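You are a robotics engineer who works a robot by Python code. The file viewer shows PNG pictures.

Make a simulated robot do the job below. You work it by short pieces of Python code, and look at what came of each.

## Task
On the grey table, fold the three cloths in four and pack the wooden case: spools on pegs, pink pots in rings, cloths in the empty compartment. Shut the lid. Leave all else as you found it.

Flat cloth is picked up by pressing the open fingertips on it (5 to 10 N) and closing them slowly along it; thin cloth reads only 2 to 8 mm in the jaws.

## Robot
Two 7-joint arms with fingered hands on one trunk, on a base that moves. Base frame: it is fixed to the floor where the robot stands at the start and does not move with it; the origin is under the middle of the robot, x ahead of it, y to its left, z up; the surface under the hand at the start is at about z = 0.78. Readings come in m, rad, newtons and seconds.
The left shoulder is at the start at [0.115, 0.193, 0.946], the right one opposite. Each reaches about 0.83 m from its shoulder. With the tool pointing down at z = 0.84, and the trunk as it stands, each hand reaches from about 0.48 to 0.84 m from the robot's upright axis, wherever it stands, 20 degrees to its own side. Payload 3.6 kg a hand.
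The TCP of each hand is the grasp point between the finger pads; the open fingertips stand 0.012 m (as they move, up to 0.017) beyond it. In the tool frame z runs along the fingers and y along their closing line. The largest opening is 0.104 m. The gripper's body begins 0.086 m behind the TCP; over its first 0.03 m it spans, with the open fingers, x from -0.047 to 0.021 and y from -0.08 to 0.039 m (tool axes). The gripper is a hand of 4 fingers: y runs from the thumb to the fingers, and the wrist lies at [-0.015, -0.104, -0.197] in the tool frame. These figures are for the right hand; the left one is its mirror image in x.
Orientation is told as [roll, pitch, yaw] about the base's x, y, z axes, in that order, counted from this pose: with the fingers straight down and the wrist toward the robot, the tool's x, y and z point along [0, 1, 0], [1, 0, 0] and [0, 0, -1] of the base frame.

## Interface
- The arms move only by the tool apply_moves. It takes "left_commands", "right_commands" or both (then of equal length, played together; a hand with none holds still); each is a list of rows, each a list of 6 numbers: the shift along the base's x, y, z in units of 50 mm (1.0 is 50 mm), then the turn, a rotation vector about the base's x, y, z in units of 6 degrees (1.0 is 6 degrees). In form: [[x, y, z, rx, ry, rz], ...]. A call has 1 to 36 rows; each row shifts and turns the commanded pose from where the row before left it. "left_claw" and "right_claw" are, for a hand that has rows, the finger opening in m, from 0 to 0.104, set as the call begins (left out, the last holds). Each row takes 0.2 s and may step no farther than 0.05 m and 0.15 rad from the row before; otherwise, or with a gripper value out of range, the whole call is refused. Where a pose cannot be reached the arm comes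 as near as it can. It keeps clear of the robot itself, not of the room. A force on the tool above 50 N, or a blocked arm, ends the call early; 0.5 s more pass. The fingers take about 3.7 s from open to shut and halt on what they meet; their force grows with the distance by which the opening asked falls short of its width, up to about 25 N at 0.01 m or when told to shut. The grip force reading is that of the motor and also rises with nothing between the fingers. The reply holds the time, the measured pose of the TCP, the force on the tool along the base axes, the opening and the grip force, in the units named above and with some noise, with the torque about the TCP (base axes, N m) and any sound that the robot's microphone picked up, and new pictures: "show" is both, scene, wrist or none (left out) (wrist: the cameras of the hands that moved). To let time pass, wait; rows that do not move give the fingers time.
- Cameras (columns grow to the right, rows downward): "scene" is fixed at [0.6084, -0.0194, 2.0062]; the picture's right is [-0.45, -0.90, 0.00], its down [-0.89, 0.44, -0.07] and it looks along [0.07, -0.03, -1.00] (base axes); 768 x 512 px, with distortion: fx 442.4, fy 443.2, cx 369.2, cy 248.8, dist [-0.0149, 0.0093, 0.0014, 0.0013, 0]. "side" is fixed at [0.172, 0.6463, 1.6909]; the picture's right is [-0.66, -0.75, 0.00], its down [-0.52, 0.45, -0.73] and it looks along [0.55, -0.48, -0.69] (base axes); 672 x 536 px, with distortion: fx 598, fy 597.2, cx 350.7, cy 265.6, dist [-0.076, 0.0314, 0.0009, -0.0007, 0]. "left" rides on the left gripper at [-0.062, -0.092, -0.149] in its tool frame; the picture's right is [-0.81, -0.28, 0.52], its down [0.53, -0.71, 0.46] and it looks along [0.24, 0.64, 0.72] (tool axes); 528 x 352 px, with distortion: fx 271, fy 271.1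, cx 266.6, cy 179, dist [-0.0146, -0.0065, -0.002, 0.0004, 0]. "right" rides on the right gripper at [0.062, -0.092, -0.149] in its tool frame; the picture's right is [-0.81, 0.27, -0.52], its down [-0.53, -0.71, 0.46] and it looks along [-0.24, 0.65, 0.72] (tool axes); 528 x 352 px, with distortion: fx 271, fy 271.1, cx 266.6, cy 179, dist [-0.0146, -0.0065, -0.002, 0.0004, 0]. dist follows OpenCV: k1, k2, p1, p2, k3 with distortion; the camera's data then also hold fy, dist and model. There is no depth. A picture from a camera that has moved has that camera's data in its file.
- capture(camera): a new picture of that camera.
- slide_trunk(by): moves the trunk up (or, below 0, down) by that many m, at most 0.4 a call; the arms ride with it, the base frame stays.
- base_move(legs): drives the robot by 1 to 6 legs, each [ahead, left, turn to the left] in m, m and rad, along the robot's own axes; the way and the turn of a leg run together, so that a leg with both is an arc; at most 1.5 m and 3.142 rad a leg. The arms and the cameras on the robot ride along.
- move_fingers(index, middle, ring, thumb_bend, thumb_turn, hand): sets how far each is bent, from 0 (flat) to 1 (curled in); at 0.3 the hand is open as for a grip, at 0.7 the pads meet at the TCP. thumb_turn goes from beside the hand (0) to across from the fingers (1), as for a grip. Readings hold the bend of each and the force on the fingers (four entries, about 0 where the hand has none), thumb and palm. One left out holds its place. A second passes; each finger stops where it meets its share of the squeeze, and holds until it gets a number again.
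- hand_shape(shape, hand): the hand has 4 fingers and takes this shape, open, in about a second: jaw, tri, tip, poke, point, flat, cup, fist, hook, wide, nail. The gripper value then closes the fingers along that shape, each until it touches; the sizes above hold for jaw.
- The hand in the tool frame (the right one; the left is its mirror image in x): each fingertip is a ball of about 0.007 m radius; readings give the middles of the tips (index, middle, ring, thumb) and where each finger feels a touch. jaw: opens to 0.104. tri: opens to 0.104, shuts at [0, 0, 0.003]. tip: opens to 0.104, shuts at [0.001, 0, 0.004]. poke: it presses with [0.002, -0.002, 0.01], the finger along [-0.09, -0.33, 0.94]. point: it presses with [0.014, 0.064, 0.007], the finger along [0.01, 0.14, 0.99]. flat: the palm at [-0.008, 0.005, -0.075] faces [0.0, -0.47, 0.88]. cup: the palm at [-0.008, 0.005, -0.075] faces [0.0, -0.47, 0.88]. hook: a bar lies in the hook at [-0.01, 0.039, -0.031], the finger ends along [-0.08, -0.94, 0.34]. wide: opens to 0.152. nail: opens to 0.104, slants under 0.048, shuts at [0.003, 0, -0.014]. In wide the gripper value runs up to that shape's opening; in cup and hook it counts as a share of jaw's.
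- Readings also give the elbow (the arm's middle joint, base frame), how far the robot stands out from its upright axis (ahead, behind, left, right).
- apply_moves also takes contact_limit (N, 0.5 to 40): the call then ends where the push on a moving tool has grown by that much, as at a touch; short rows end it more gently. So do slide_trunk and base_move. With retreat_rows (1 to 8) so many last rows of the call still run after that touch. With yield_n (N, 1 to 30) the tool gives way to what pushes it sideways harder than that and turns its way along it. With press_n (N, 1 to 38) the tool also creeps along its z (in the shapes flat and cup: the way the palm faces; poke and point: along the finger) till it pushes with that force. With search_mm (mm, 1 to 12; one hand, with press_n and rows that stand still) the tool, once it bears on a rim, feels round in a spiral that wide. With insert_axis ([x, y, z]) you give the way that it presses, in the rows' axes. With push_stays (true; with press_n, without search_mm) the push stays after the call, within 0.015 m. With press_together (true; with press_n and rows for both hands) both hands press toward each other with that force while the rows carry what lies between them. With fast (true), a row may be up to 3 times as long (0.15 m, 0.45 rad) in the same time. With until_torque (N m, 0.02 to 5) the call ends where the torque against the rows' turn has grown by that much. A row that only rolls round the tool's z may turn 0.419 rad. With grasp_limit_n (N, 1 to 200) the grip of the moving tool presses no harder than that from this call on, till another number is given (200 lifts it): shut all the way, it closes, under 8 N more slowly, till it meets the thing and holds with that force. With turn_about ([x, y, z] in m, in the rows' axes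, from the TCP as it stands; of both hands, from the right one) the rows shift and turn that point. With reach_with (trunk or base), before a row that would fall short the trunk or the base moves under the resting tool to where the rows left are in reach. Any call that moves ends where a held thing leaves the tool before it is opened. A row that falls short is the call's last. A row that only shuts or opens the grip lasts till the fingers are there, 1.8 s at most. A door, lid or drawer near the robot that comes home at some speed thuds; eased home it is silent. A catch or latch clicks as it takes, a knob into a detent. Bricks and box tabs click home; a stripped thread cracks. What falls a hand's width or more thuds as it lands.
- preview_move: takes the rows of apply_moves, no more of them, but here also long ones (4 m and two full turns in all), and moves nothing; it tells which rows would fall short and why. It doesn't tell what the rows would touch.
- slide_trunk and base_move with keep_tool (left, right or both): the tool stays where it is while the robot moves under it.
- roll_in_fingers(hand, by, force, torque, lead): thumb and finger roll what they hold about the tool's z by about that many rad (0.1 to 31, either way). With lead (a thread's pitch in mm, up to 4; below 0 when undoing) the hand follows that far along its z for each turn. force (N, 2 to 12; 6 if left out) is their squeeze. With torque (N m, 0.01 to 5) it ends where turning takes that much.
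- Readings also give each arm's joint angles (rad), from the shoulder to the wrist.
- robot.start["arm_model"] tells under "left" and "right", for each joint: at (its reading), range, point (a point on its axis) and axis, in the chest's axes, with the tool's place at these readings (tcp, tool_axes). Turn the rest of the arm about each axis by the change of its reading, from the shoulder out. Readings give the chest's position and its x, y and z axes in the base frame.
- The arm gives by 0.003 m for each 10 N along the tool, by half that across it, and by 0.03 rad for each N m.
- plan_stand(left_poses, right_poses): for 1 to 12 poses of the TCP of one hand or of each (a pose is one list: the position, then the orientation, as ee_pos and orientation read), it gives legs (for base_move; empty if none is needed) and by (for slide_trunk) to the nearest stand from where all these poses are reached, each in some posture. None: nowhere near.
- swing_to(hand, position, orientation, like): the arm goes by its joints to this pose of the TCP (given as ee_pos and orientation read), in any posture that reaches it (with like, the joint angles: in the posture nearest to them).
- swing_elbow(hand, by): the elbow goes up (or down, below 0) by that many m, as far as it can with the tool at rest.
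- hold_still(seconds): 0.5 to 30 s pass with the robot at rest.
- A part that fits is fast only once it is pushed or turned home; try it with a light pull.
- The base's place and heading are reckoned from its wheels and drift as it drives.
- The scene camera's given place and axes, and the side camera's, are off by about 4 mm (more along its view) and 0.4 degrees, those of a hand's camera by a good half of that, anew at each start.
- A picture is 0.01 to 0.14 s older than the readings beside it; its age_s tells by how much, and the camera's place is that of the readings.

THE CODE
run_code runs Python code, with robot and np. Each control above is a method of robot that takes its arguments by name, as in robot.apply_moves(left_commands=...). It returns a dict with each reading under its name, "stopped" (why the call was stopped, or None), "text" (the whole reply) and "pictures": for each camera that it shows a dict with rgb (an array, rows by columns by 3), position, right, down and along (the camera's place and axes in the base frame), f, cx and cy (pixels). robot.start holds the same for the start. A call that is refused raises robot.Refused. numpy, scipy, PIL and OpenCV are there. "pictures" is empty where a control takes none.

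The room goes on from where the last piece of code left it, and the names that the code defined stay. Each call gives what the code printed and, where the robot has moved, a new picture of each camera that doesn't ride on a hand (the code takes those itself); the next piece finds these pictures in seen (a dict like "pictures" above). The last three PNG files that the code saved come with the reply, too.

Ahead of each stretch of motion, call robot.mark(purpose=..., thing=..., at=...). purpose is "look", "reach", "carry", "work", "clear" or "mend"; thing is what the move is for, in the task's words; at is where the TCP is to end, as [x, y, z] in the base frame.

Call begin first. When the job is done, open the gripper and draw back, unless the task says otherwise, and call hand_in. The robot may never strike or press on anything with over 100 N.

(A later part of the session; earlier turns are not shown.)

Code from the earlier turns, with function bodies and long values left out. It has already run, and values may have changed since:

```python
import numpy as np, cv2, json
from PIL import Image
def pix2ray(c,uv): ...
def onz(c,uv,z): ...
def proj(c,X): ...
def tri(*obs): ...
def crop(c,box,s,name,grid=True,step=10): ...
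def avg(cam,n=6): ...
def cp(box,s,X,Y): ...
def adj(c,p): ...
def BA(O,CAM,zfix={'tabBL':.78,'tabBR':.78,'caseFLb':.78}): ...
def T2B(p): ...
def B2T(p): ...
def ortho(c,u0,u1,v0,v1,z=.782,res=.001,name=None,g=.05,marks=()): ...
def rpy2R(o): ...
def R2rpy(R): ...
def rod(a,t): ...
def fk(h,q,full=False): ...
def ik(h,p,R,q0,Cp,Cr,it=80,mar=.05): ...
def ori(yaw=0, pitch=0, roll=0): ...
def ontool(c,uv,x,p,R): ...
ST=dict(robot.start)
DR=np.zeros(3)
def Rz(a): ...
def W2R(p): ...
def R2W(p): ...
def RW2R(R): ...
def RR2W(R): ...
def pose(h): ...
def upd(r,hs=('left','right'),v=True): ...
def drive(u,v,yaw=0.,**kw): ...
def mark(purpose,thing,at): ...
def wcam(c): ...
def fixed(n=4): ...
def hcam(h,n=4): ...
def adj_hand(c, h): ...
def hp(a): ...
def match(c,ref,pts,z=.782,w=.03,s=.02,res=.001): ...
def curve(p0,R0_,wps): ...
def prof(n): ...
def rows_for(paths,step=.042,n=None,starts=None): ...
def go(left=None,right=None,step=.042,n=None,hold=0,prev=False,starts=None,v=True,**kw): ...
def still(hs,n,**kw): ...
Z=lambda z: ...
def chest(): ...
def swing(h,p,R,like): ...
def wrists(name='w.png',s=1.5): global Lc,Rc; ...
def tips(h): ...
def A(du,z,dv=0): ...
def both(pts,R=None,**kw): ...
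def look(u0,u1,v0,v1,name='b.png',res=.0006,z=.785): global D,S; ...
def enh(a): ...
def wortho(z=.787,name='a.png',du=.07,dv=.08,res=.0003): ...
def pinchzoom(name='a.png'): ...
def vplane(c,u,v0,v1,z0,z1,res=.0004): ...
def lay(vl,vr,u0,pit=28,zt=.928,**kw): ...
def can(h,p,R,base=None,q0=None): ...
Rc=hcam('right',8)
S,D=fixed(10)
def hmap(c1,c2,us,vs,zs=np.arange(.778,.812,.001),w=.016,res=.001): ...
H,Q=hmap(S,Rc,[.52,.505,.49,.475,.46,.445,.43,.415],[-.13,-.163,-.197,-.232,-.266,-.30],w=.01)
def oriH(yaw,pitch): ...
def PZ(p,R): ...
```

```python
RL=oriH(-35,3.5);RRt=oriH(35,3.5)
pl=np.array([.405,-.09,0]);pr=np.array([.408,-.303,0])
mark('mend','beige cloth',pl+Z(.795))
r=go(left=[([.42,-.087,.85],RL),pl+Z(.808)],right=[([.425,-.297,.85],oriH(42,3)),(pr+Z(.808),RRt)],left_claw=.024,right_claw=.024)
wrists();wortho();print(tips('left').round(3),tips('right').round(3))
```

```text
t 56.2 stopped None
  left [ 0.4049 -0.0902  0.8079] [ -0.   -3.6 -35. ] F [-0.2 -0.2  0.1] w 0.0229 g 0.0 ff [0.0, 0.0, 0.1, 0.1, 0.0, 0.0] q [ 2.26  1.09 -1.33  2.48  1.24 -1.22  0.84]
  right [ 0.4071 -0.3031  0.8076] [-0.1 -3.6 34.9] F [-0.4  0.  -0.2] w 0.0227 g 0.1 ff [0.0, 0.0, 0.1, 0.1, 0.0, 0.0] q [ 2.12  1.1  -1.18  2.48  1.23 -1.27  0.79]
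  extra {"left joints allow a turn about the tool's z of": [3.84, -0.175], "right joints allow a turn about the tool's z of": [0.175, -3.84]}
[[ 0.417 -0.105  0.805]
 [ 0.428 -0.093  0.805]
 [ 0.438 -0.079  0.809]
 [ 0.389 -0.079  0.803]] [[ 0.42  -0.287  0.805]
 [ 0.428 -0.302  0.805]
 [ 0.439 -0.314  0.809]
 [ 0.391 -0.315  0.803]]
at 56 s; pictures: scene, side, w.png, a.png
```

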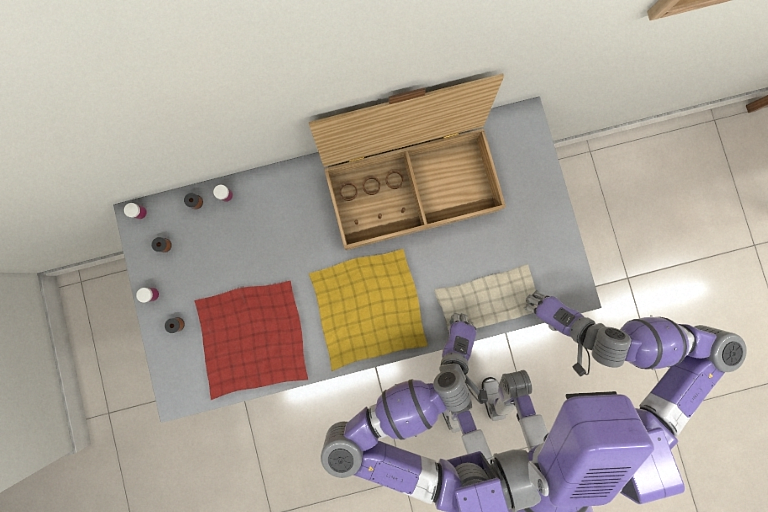

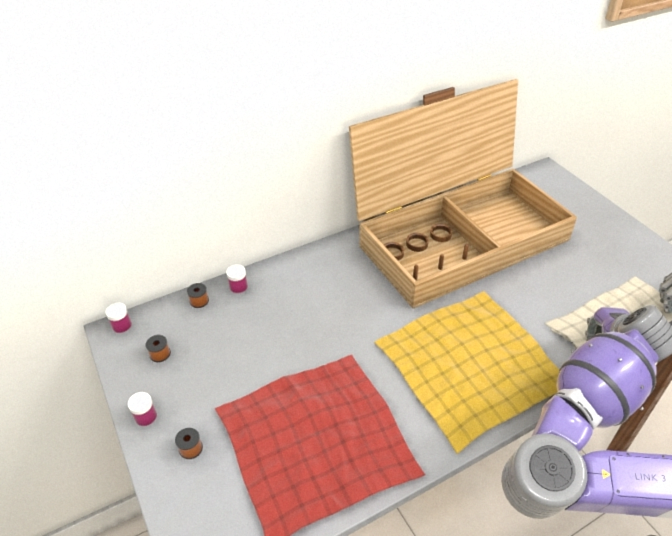

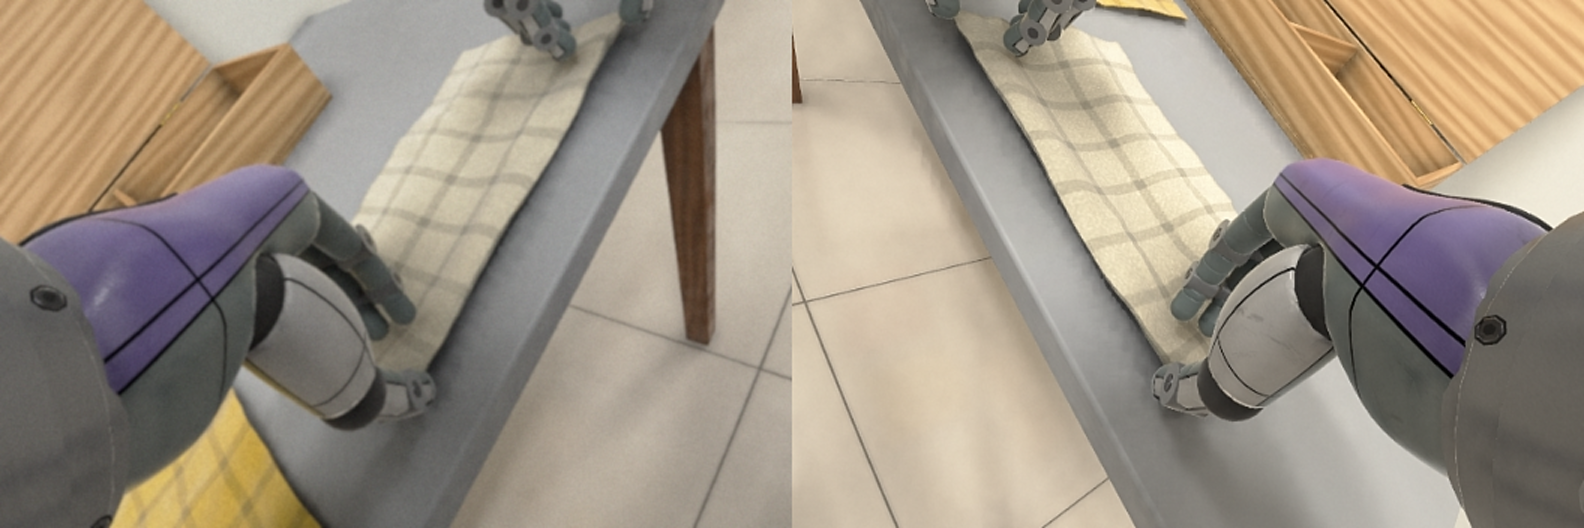

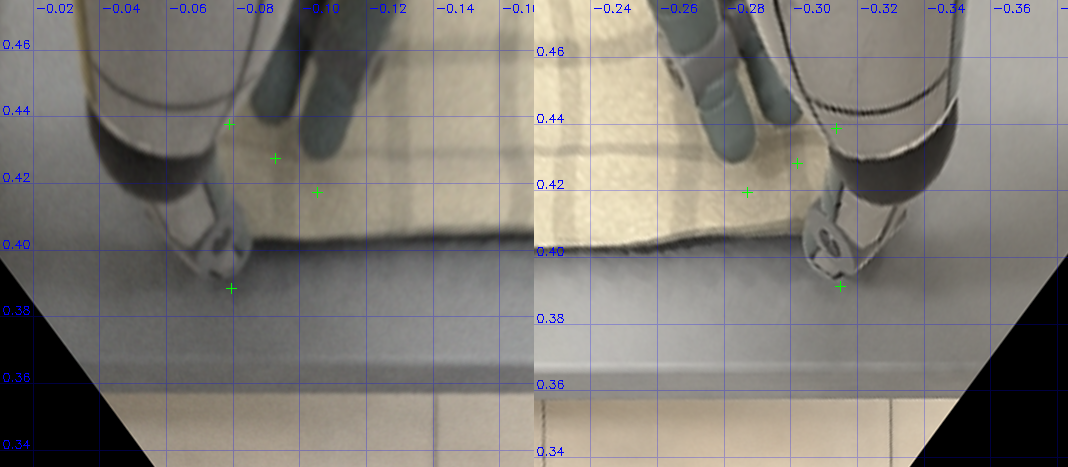

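```python
def pinch(pl,pr,z=.7975,N=6,nclose=5,**kw):
    go(left=[pl+Z(z)],right=[pr+Z(z)],n=2,v=False)
    still(('left','right'),4,press_n=N)
    still(('left','right'),nclose,press_n=N,left_claw=0.,right_claw=0.,**kw)
pl[0]+=.003;pr[0]+=.003
pinch(pl,pr)
r=go(left=[([.412,-.092,.83],RL),([.435,-.092,.905],oriH(-30,0)),([.45,-.092,.953],oriH(-25,0))],right=[([.413,-.301,.83],RRt),([.435,-.301,.905],oriH(30,0)),([.45,-.301,.953],oriH(25,0))],step=.026,hold=2)
wrists();S,D=fixed(3)
```

```text
t 58.3 stopped None
  left [ 0.4077 -0.0901  0.7932] [  0.   -3.5 -35. ] F [-0.8  0.5  6.6] w 0.0232 g 0.1 ff [0.1, 0.2, 0.1, 0.0, 6.5, 0.1] q [ 2.22  1.09 -1.35  2.47  1.18 -1.19  0.84]
  right [ 0.4115 -0.3031  0.7939] [-0.1 -3.5 35. ] F [-1.8 -0.7  8.8] w 0.023 g 0.1 ff [0.0, 0.0, 0.0, 0.0, 8.8, 0.0] q [ 2.08  1.1  -1.19  2.46  1.19 -1.25  0.78]
  extra {'left_mean force': [-0.51, 0.15, 3.41], 'left_touch': [None, None, None, [-0.0027, -0.0225, 0.0125]], 'right_mean force': [-0.82, -0.19, 3.92], 'right_touch': [None, None, None, [0.0037, -0.0228, 0.0123]], "left joints allow a turn about the tool's z of": [3.84, -0.175], "right joints allow a turn about the tool's z of": [0.175, -3.84]}
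t 60.9 stopped None
  left [ 0.4085 -0.0909  0.7936] [  0.1  -4.  -35.1] F [ 0.5 -0.8  6.7] w 0.0 g 25.1 ff [0.1, 0.0, 0.1, 0.0, 0.1, 0.0] q [ 2.22  1.09 -1.35  2.48  1.17 -1.19  0.84]
  right [ 0.4118 -0.3022  0.7938] [-0.1 -3.8 35. ] F [0.6 0.4 5.5] w 0.0 g 25.3 ff [0.1, 0.0, 0.1, 0.1, 2.5, 0.0] q [ 2.08  1.1  -1.19  2.47  1.18 -1.24  0.78]
  extra {'left_mean force': [-0.55, -1.79, 5.36], 'right_mean force': [0.22, 1.18, 5.07], 'right_touch': [None, None, None, [0.0043, -0.0128, 0.0119]], "left joints allow a turn about the tool's z of": [3.84, -0.175], "right joints allow a turn about the tool's z of": [0.175, -3.84]}
t 63.5 stopped None
  left [ 0.4499 -0.0915  0.9496] [ -0.3   0.6 -25. ] F [-0.1 -0.1 -0.2] w 0.0 g 3.0 ff [0.1, 0.0, 0.1, 0.0, 0.0, 0.0] q [ 2.58  0.84 -1.2   2.07  1.57 -1.56  0.83]
  right [ 0.4496 -0.3017  0.9496] [ 0.1  0.2 25.3] F [ 0.  -0.1 -0.2] w 0.0 g 3.0 ff [0.1, 0.1, 0.0, 0.0, 0.0, 0.0] q [ 2.48  0.84 -1.07  2.09  1.54 -1.63  0.82]
  extra {'left_mean force': [-0.19, -0.11, -0.2], 'right_mean force': [-0.13, -0.04, -0.02], "left joints allow a turn about the tool's z of": [2.443, -1.396], "right joints allow a turn about the tool's z of": [1.396, -2.443]}
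at 64 s; pictures: scene, side, w.png
```

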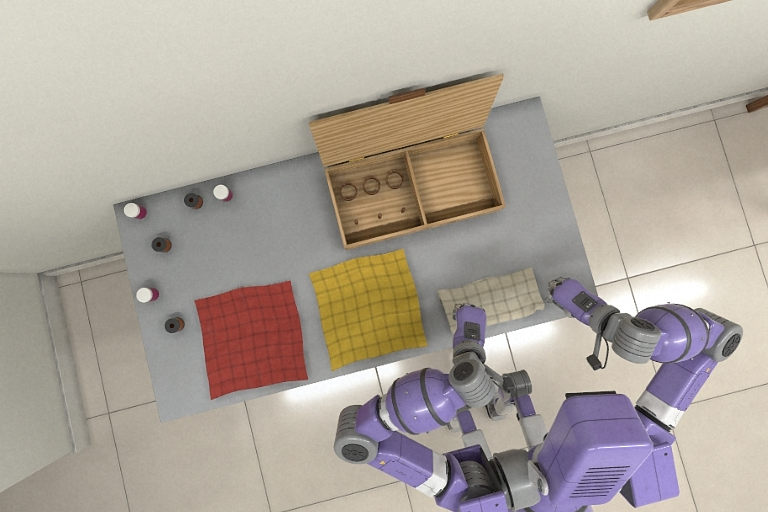

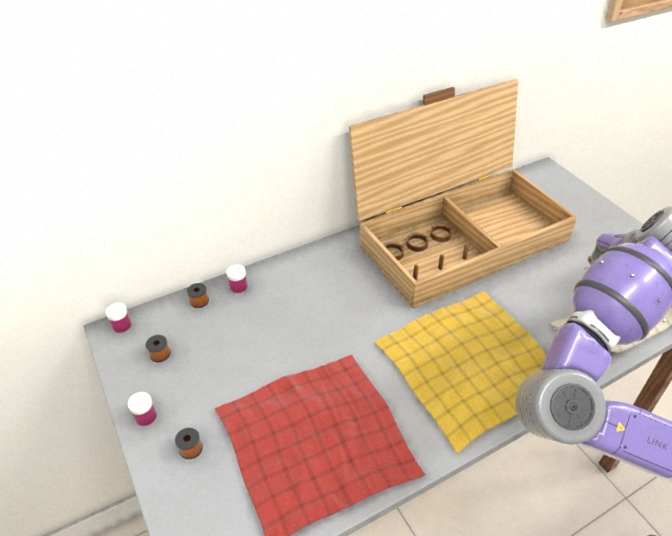

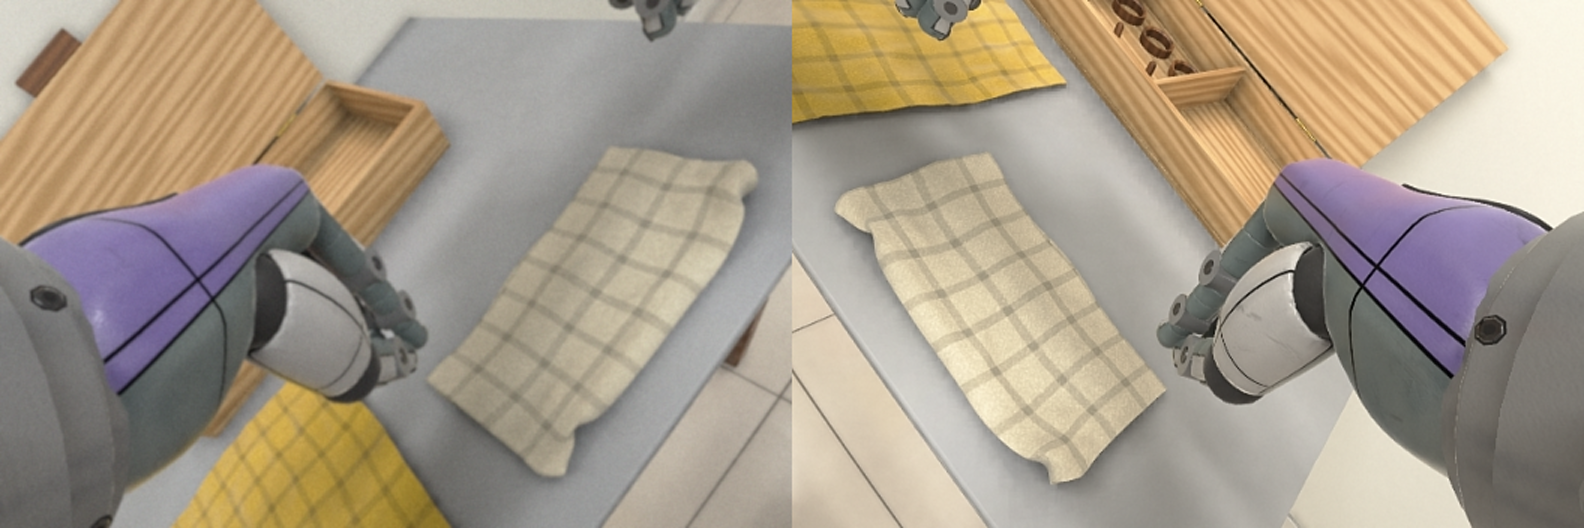

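```python
Lc=hcam('left',8);Rc=hcam('right',8);S,D=fixed(8)
Image.fromarray(np.vstack([np.hstack([ortho(c,.36,.58,-.37,-.03,res=.0005,z=.788,g=.02) for c in cs]) for cs in((Lc,Rc),(S,D))])).save('a.png')
H,Q=hmap(Lc,Rc,[.52,.505,.49,.475,.46,.445,.43,.415],[-.075,-.095,-.13,-.163,-.197,-.232,-.266,-.30,-.32],w=.01)
print(H);print(Q)
a=crop(enh(Lc['rgb']),(270,80,528,330),3.2,'b.png',grid=False);b=crop(enh(Rc['rgb']),(10,80,268,330),3.2,'b.png',grid=False)
Image.fromarray(np.hstack([a,b])).save('b.png')
```

```text
[[ 5  6  5  3  5  4  5  4  4]
 [ 8  9  7  5  7  6  8  9  8]
 [11 11  9  9 10 10 11 12 13]
 [12 11  9  8  8  9 10 10 14]
 [ 8  7  3  2  2  2  3  9 14]
 [ 6  6  3  1  1  1  1 12 15]
 [ 7  8  7  4  4  3  2 15 19]
 [ 7  7 11  7  6  7  6 15 10]]
[[0.9 1.  1.  1.  1.  1.  1.  0.9 1. ]
 [0.9 0.9 1.  1.  1.  0.9 0.9 0.9 0.8]
 [0.9 1.  1.  1.  1.  1.  1.  1.  0.9]
 [1.  1.  0.9 0.9 0.9 0.9 0.9 1.  1. ]
 [0.9 0.9 1.  1.  1.  1.  1.  1.  0.9]
 [1.  0.9 0.9 1.  1.  1.  1.  0.9 0.9]
 [1.  1.  0.9 1.  1.  1.  1.  0.9 0.8]
 [1.  1.  1.  1.  1.  1.  1.  0.9 0.7]]
at 64 s; pictures: a.png, b.png
```

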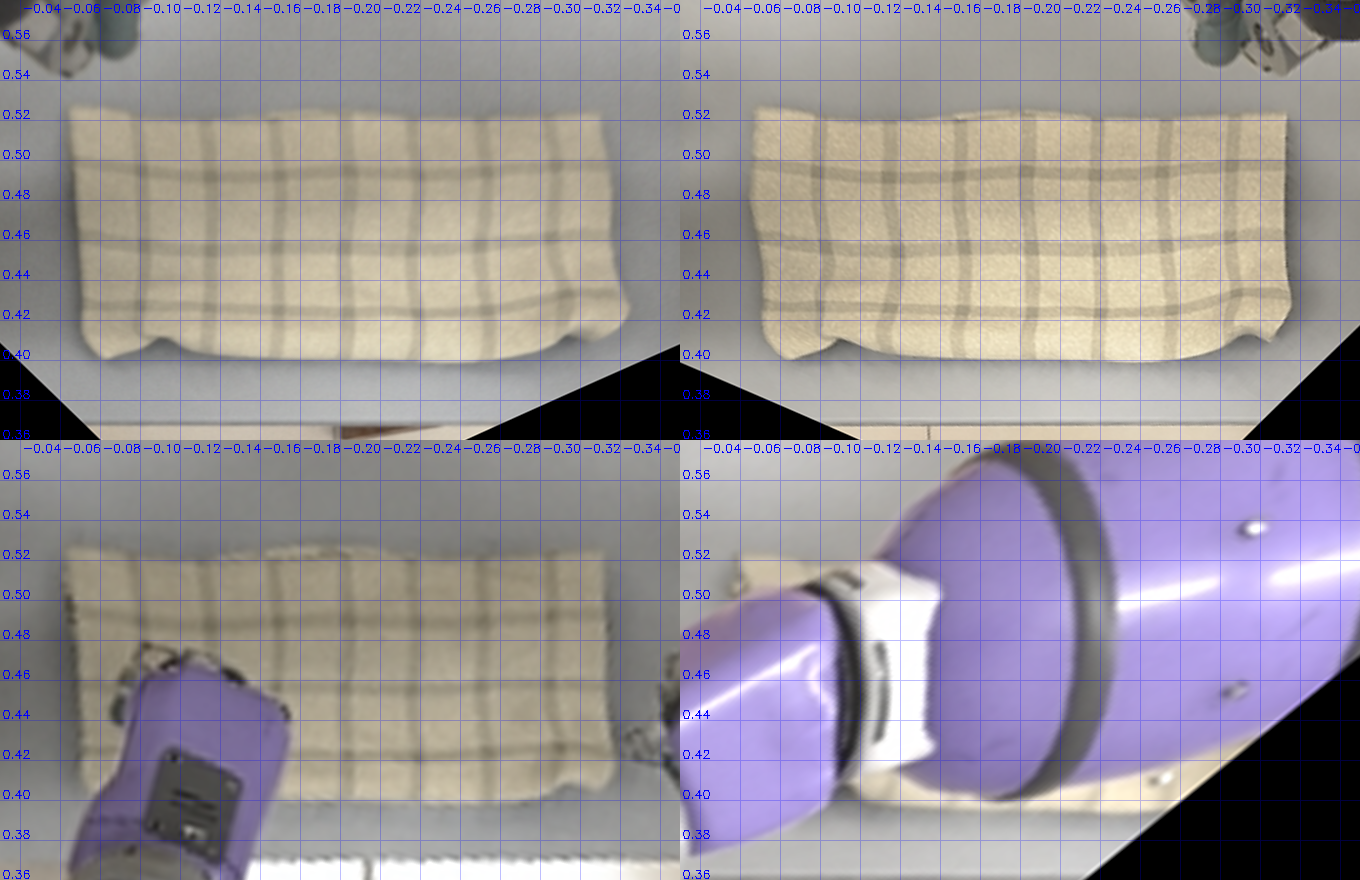

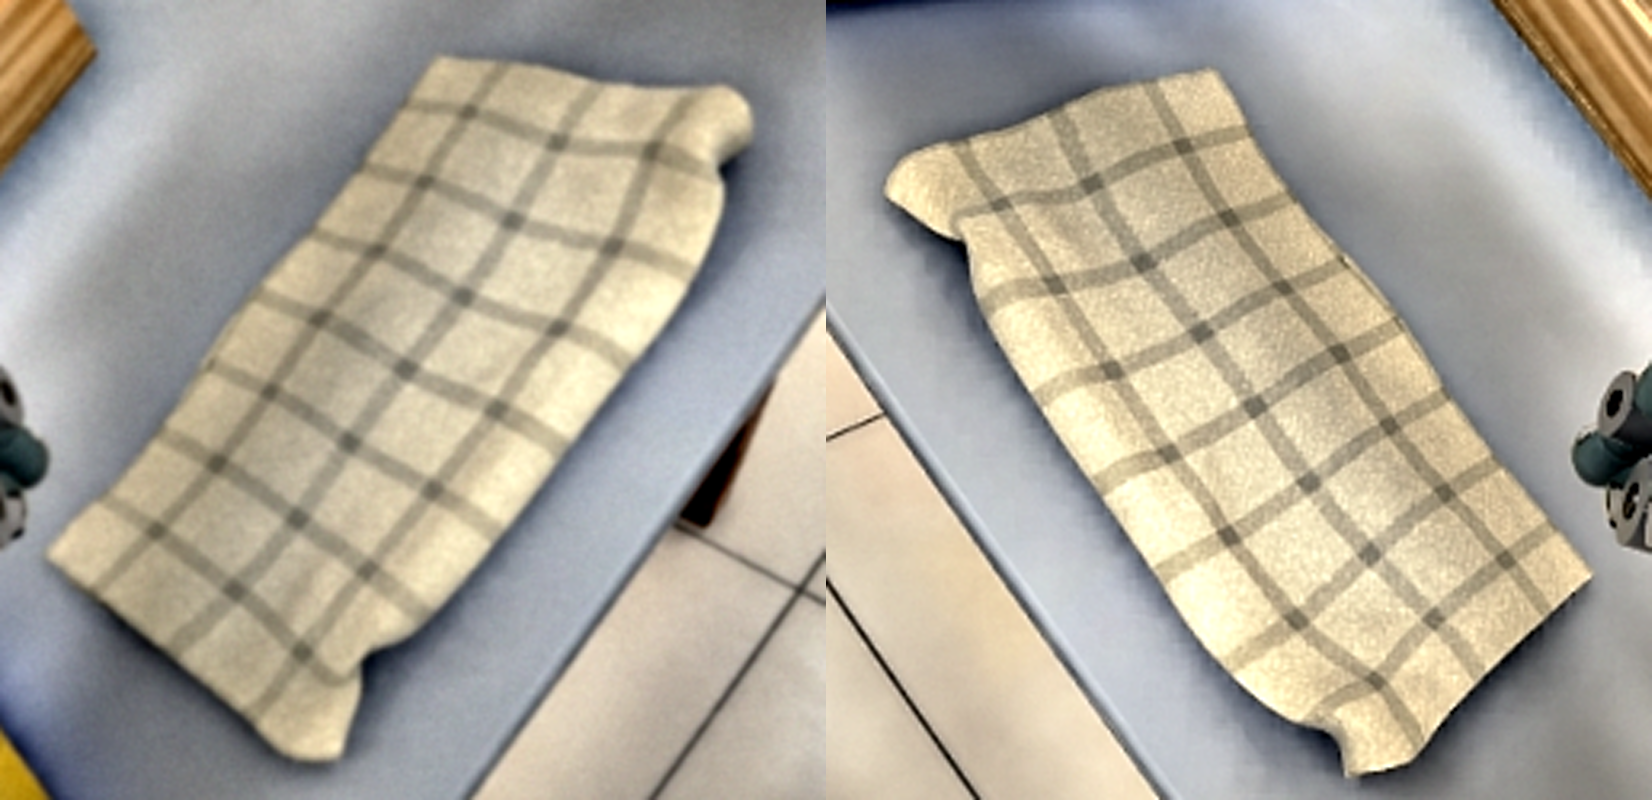

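```python
RL=ori(-90,9);RRt=ori(90,0)
pl=np.array([.414,-.192,0]);pr=np.array([.505,-.189,0])
mark('reach','beige cloth',pr+Z(.795))
kw=dict(left=[([.42,-.16,.87],ori(-75,8)),(pl+Z(.81),RL)],right=[([.50,-.22,.87],ori(75,0)),(pr+Z(.81),RRt)])
r=go(**kw,prev=True)
if 'every row' in r['text']:
    r=go(**kw,left_claw=.046,right_claw=.046,step=.048)
    wrists();wortho();print(tips('left').round(3),tips('right').round(3))
```

```text
11 every row is in reach
left fingertips at the last pose, as now bent (base frame): [[0.352, -0.273, 0.805], [0.371, -0.277, 0.808], [0.385, -0.28, 0.814], [0.362, -0.267, 0.809]]
right fingertips at the last pose, as now bent (base frame): [[0.442, -0.284, 0.806], [0.463, -0.286, 0.805], [0.477, -0.288, 0.809], [0.452, -0.291, 0.81]]
t 66.0 stopped None
  left [ 0.4131 -0.1922  0.8103] [  8.9  -0.1 -90. ] F [-0.1 -0.1 -0.1] w 0.0457 g 0.2 ff [0.0, 0.1, 0.0, 0.0, 0.0, 0.0] q [ 2.19  0.71 -1.26  2.13  1.62 -1.16 -0.21]
  right [ 0.5057 -0.189   0.8092] [-0.2 -0.1 89.7] F [ 0.   0.3 -0.2] w 0.0472 g 0.1 ff [0.1, 0.1, 0.0, 0.0, 0.0, 0.0] q [ 2.1   0.5  -1.11  1.6   1.72 -1.37 -0.5 ]
  extra {"left joints allow a turn about the tool's z of": [1.571, -2.793], "right joints allow a turn about the tool's z of": [1.222, -2.094]}
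[[ 0.408 -0.223  0.806]
 [ 0.425 -0.222  0.808]
 [ 0.44  -0.224  0.814]
 [ 0.414 -0.162  0.807]] [[ 0.5   -0.159  0.805]
 [ 0.517 -0.159  0.806]
 [ 0.533 -0.158  0.809]
 [ 0.506 -0.22   0.806]]
at 66 s; pictures: scene, side, w.png, a.png
```

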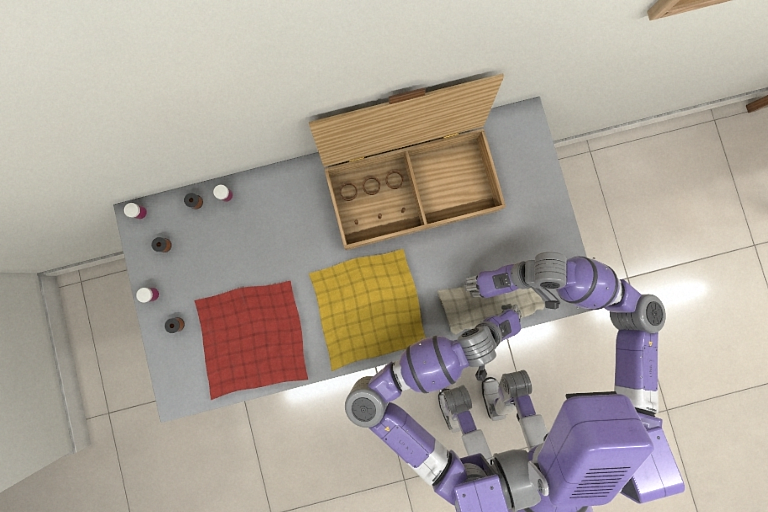

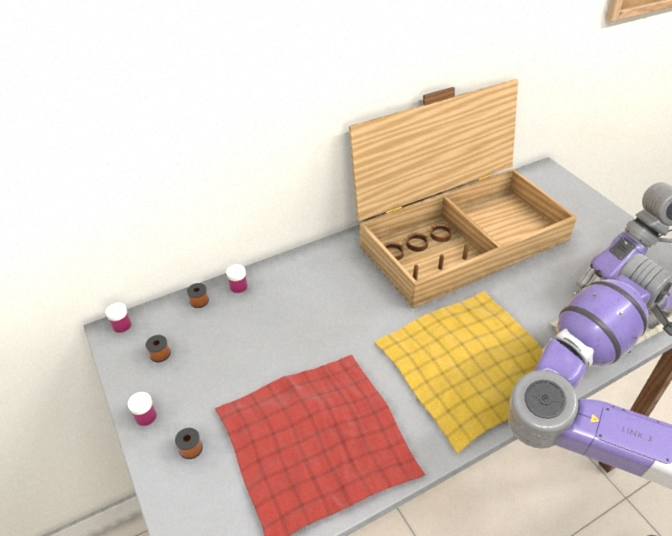

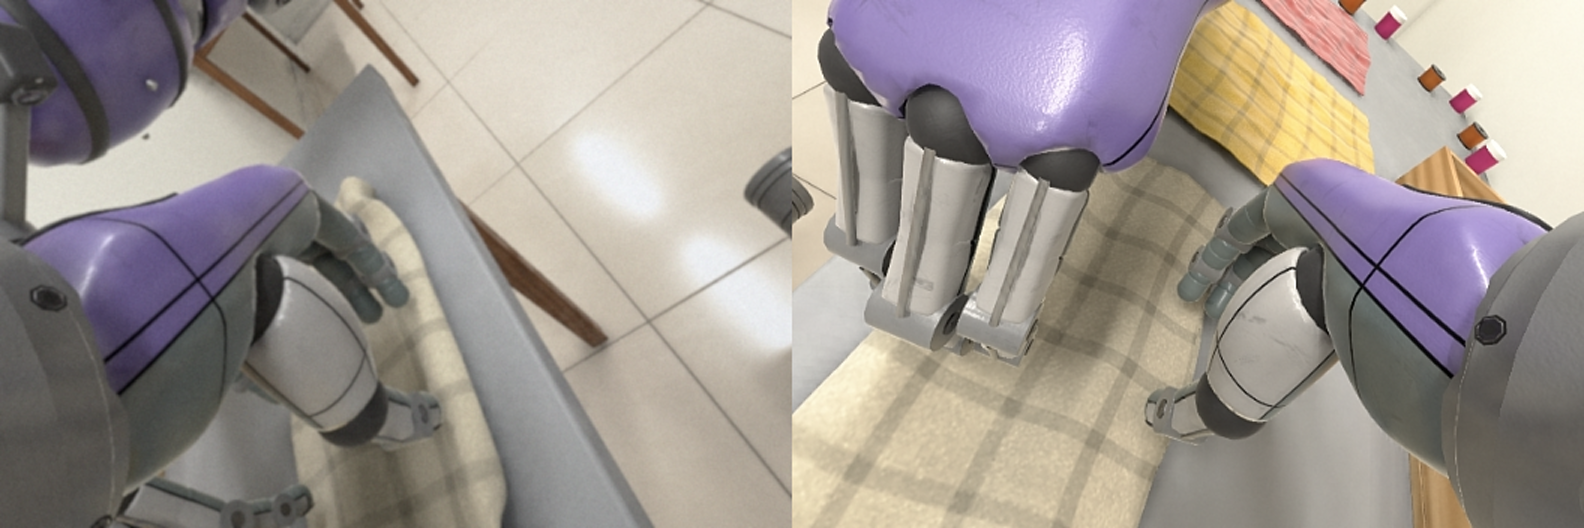

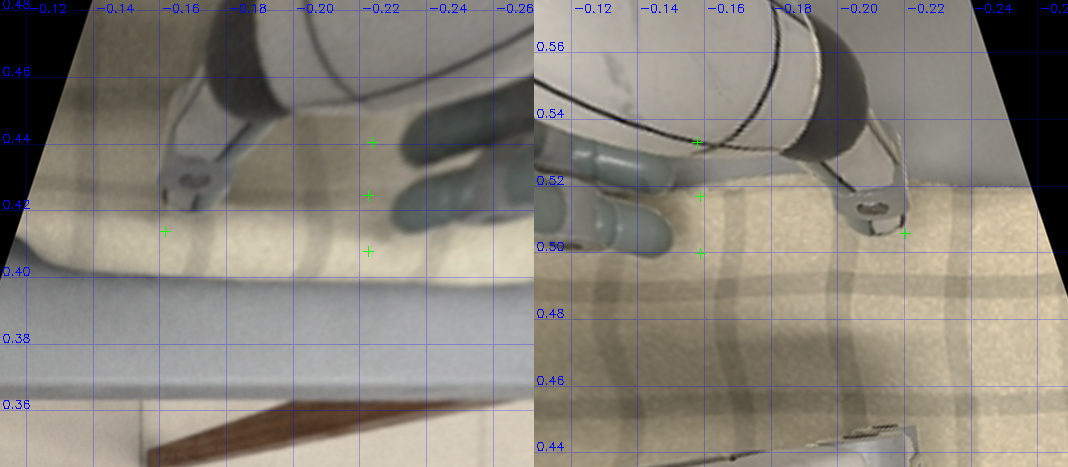

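```python
pl=np.array([.414,-.204,0]);pr=np.array([.504,-.2,0])
mark('work','beige cloth',pr+Z(.794))
go(left=[pl+[0,.002,.807],pl+Z(.798)],right=[pr+[0,.002,.807],pr+Z(.798)],n=3,v=False)
still(('left','right'),4,press_n=8);print(ST['left_moment'],ST['right_moment'])
still(('left','right'),9,press_n=8,left_claw=0.,right_claw=0.)
print(ST['left_fingertips'],ST['right_fingertips'])
wrists();pinchzoom()
```

```text
t 68.3 stopped None
  left [ 0.4156 -0.2046  0.7932] [  9.3  -0.6 -90. ] F [-0.1  0.2  7.3] w 0.0461 g 0.1 ff [0.0, 0.0, 0.1, 0.1, 0.1, 0.0] q [ 2.15  0.68 -1.28  2.12  1.55 -1.13 -0.19]
  right [ 0.5037 -0.1999  0.7939] [-0.5 -0.3 89.6] F [-0.1 -0.8  8.6] w 0.0466 g 0.0 ff [0.0, 0.1, 0.1, 0.1, 0.1, 0.0] q [ 2.05  0.54 -1.11  1.63  1.71 -1.35 -0.52]
  extra {'left_mean force': [-0.51, 0.0, 4.56], 'right_mean force': [0.08, -0.46, 5.13], "left joints allow a turn about the tool's z of": [1.571, -2.618], "right joints allow a turn about the tool's z of": [1.222, -2.269]}
[-0.21, 0.09, 0.01] [0.01, -0.07, 0.01]
t 72.9 stopped None
  left [ 0.4174 -0.204   0.7936] [  9.5  -0.3 -89.8] F [3.4 0.1 9.5] w 0.0 g 24.7 ff [0.1, 0.0, 0.1, 0.0, 0.0, 0.0] q [ 2.15  0.68 -1.28  2.12  1.55 -1.13 -0.19]
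  right [ 0.5034 -0.2003  0.7955] [-0.3 -0.2 89.5] F [-2.3 -0.5  7.3] w 0.0 g 24.9 ff [0.0, 0.1, 0.1, 0.1, 0.1, 0.0] q [ 2.06  0.54 -1.11  1.63  1.71 -1.36 -0.52]
  extra {'left_mean force': [3.51, -0.77, 8.39], 'right_mean force': [-2.1, -0.17, 8.13], "left joints allow a turn about the tool's z of": [1.571, -2.618], "right joints allow a turn about the tool's z of": [1.222, -2.269]}
[[-0.0061, 0.0096, 0.0022], [0.0124, 0.0014, 0.0052], [0.0279, 0.0012, 0.001], [0.0003, -0.0038, 0.0015]] [[0.0071, 0.0023, 0.0041], [-0.0095, 0.0032, 0.0028], [-0.0292, -0.0004, 0.0004], [0.0007, -0.0109, 0.0037]]
at 73 s; pictures: scene, side, w.png, a.png
```

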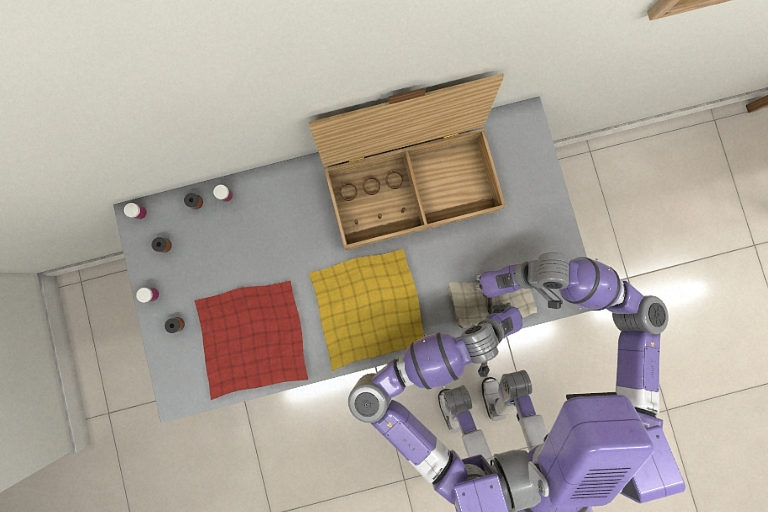

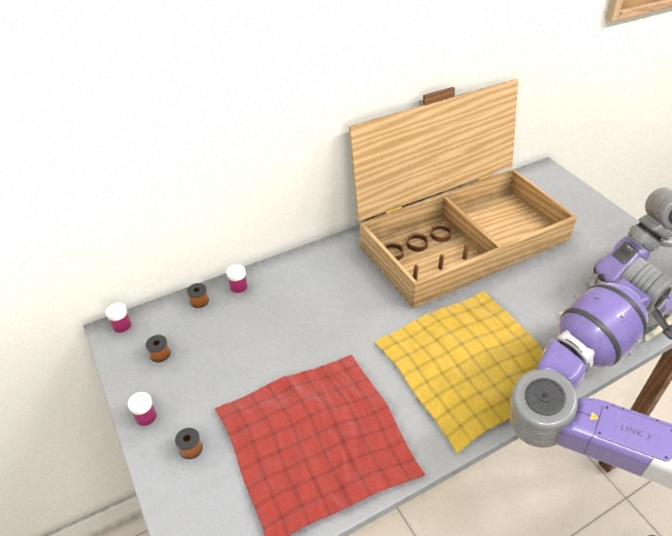

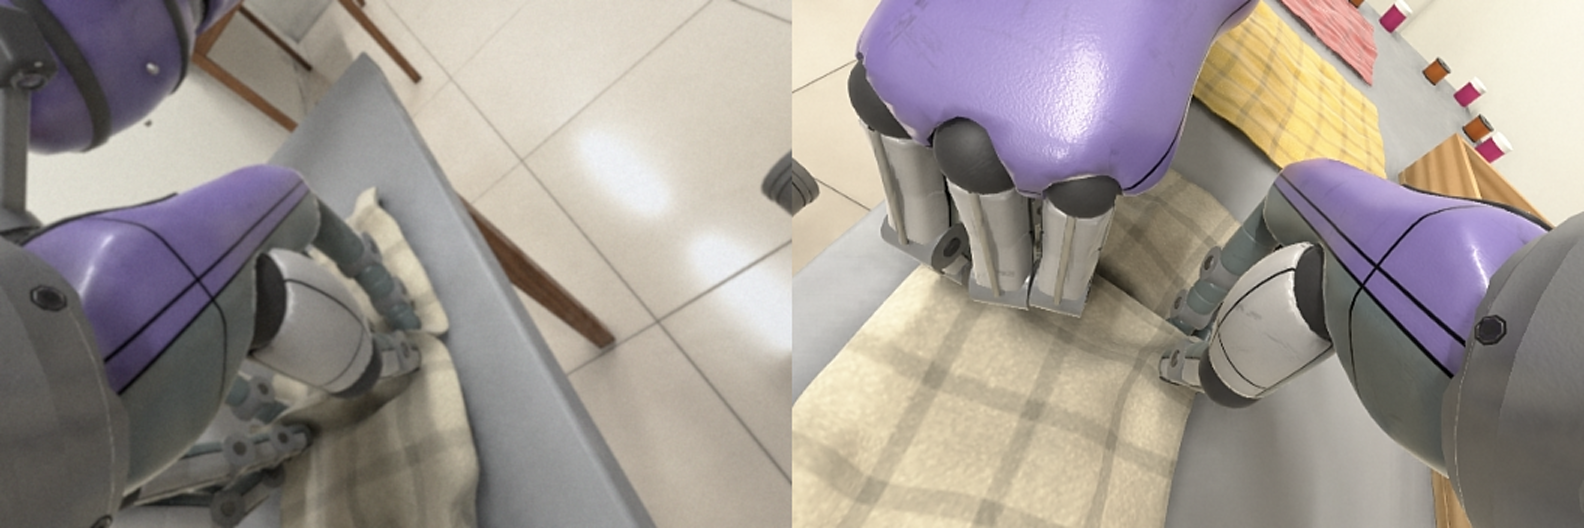

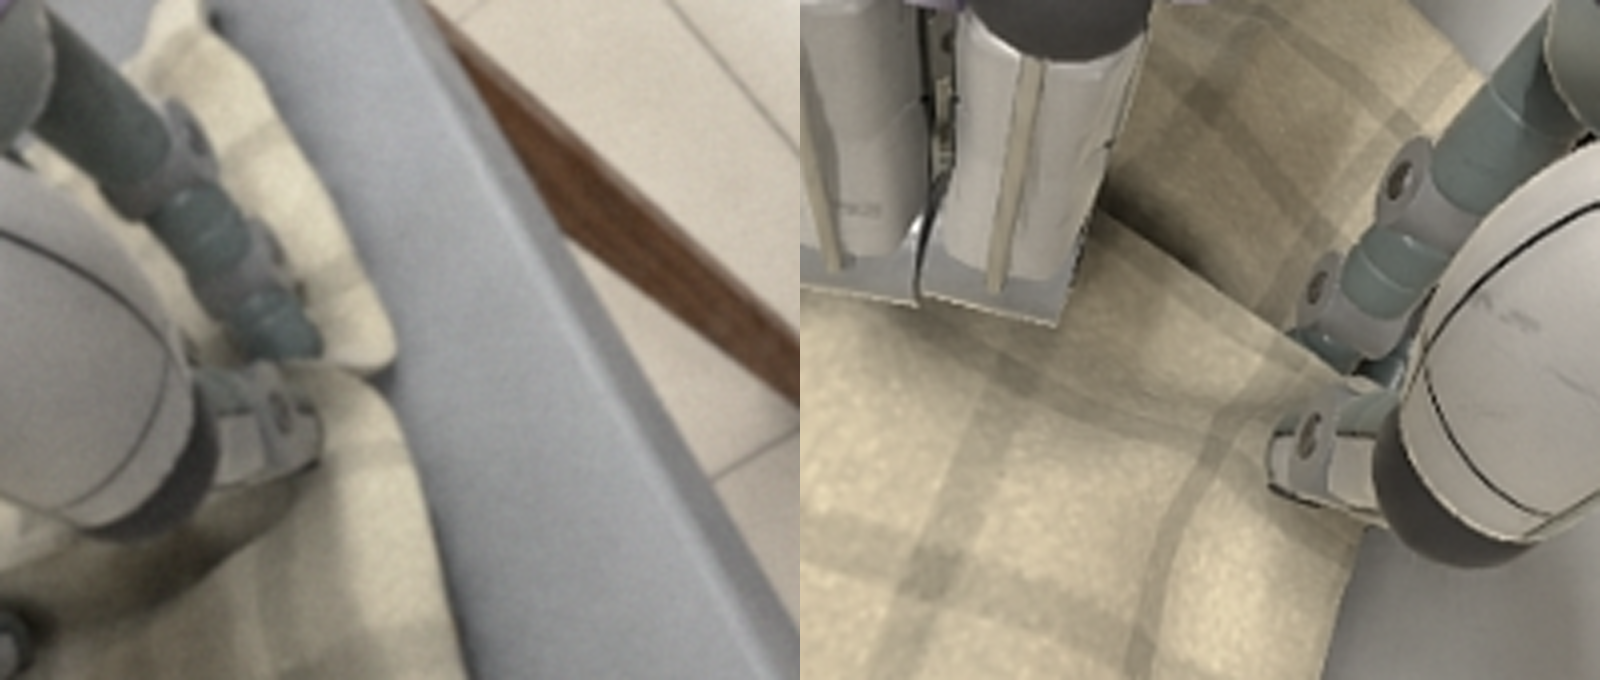

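```python
mark('work','beige cloth',[.605,-.14,.945])
r=go(left=[([.422,-.202,.825],ori(-90,9)),([.44,-.195,.865],ori(-90,11))],right=[([.506,-.2,.826],ori(90,0)),([.524,-.195,.866],ori(90,2))],step=.02)
wrists();pinchzoom()
```

```text
t 75.0 stopped None
  left [ 0.4382 -0.1947  0.8603] [ 10.6   0.2 -90. ] F [ 1.4 -0.8 -0.2] w 0.0 g 25.1 ff [0.1, 0.0, 0.1, 0.1, 0.0, 0.0] q [ 2.27  0.65 -1.18  2.    1.7  -1.26 -0.26]
  right [ 0.524  -0.1947  0.8615] [-1.8  0.3 90. ] F [-1.8  0.3 -0.4] w 0.0 g 25.1 ff [0.0, 0.0, 0.0, 0.1, 0.0, 0.1] q [ 2.19  0.45 -1.06  1.48  1.75 -1.47 -0.54]
  extra {"left joints allow a turn about the tool's z of": [1.571, -2.793], "right joints allow a turn about the tool's z of": [1.222, -1.222]}
at 75 s; pictures: scene, side, w.png, a.png
```

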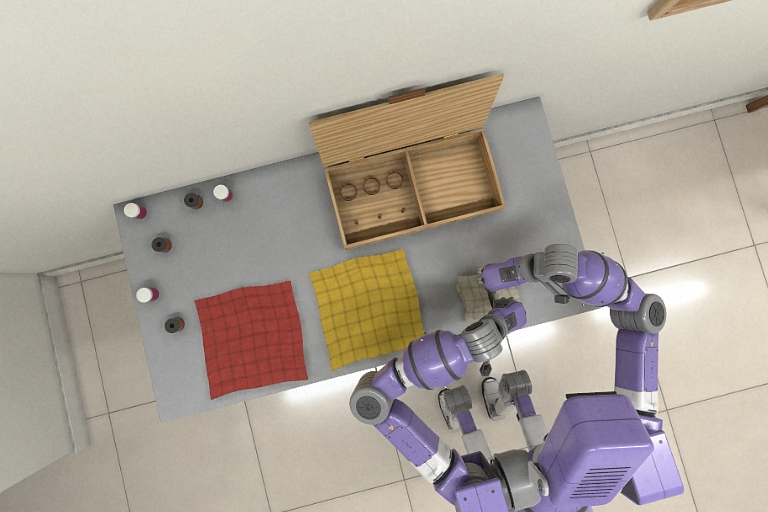

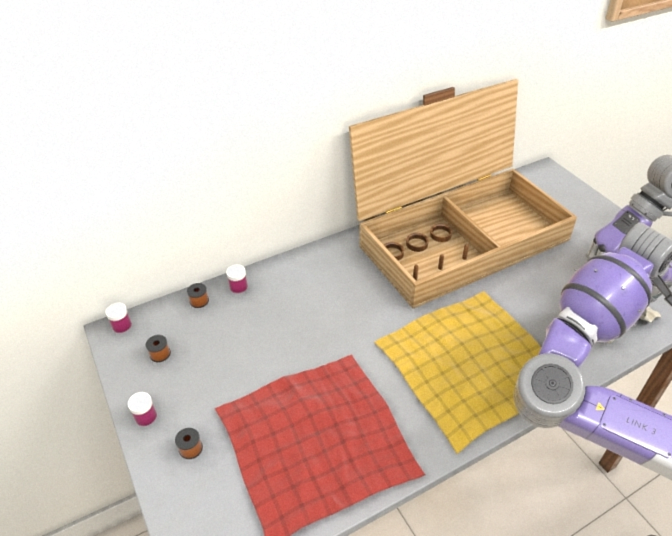

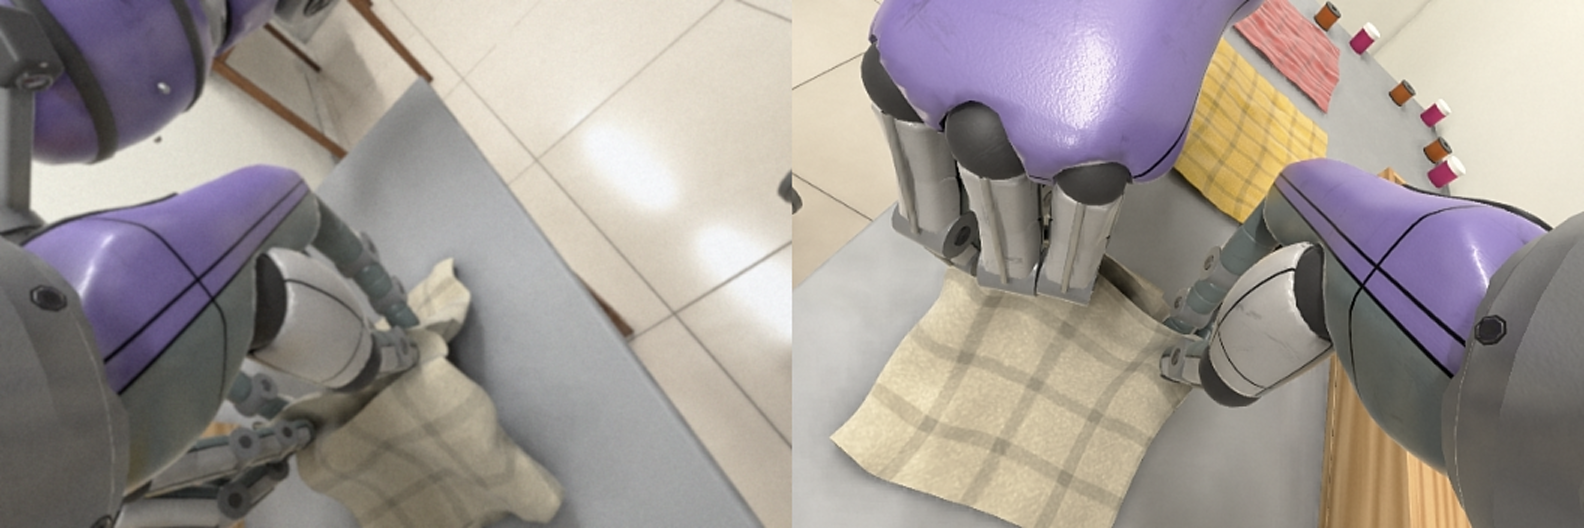

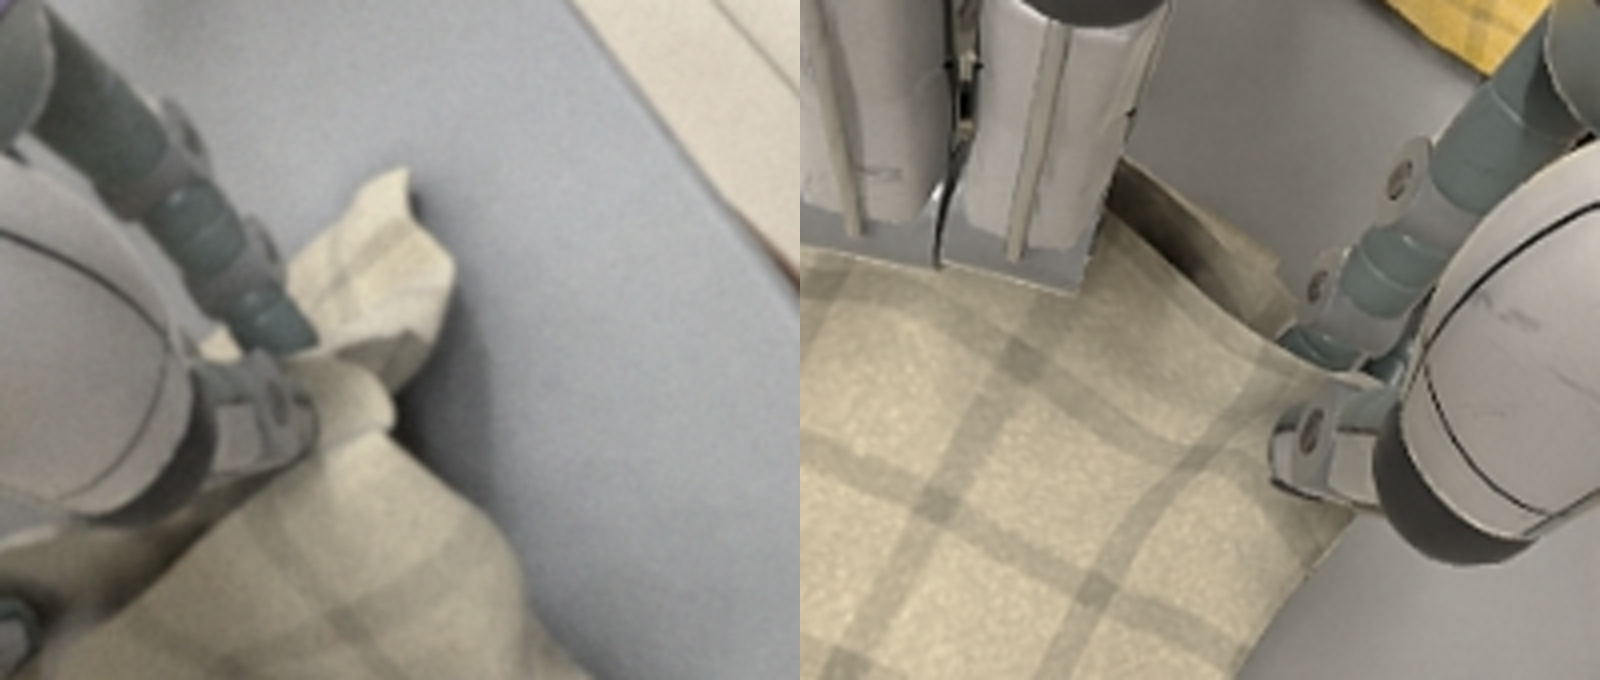

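```python
r=go(left=[([.48,-.17,.915],ori(-90,13)),([.52,-.13,.945],ori(-90,15))],right=[([.565,-.17,.915],ori(90,4)),([.605,-.13,.945],ori(90,6))],step=.024,hold=2)
wrists();S,D=fixed(3)
a=crop(S,(400,200,560,340),5,'c.png',grid=False);b=crop(D,(492,190,672,330),5,'c.png',grid=False)
Image.fromarray(np.hstack([a,b])).save('c.png')
```

```text
t 77.2 stopped None
  left [ 0.5199 -0.1304  0.945 ] [ 15.1  -0.1 -90.3] F [ 0.3 -0.5 -0.7] w 0.0 g 24.8 ff [0.1, 0.1, 0.1, 0.1, 0.0, 0.1] q [ 2.38  0.65 -1.08  1.63  1.84 -1.43 -0.61]
  right [ 0.6048 -0.1301  0.9451] [-6.1 -0.2 90.4] F [-0.6  0.2 -0.2] w 0.0 g 24.8 ff [0.1, 0.1, 0.1, 0.0, 0.0, 0.1] q [ 2.46  0.04 -1.04  0.72  1.71 -1.55 -0.84]
  extra {'left_mean force': [0.32, -0.36, -0.64], 'right_mean force': [-0.35, 0.27, -0.23], "left joints allow a turn about the tool's z of": [1.745, -2.443], "right joints allow a turn about the tool's z of": [1.222, -0.175]}
at 79 s; pictures: scene, side, w.png, c.png
```

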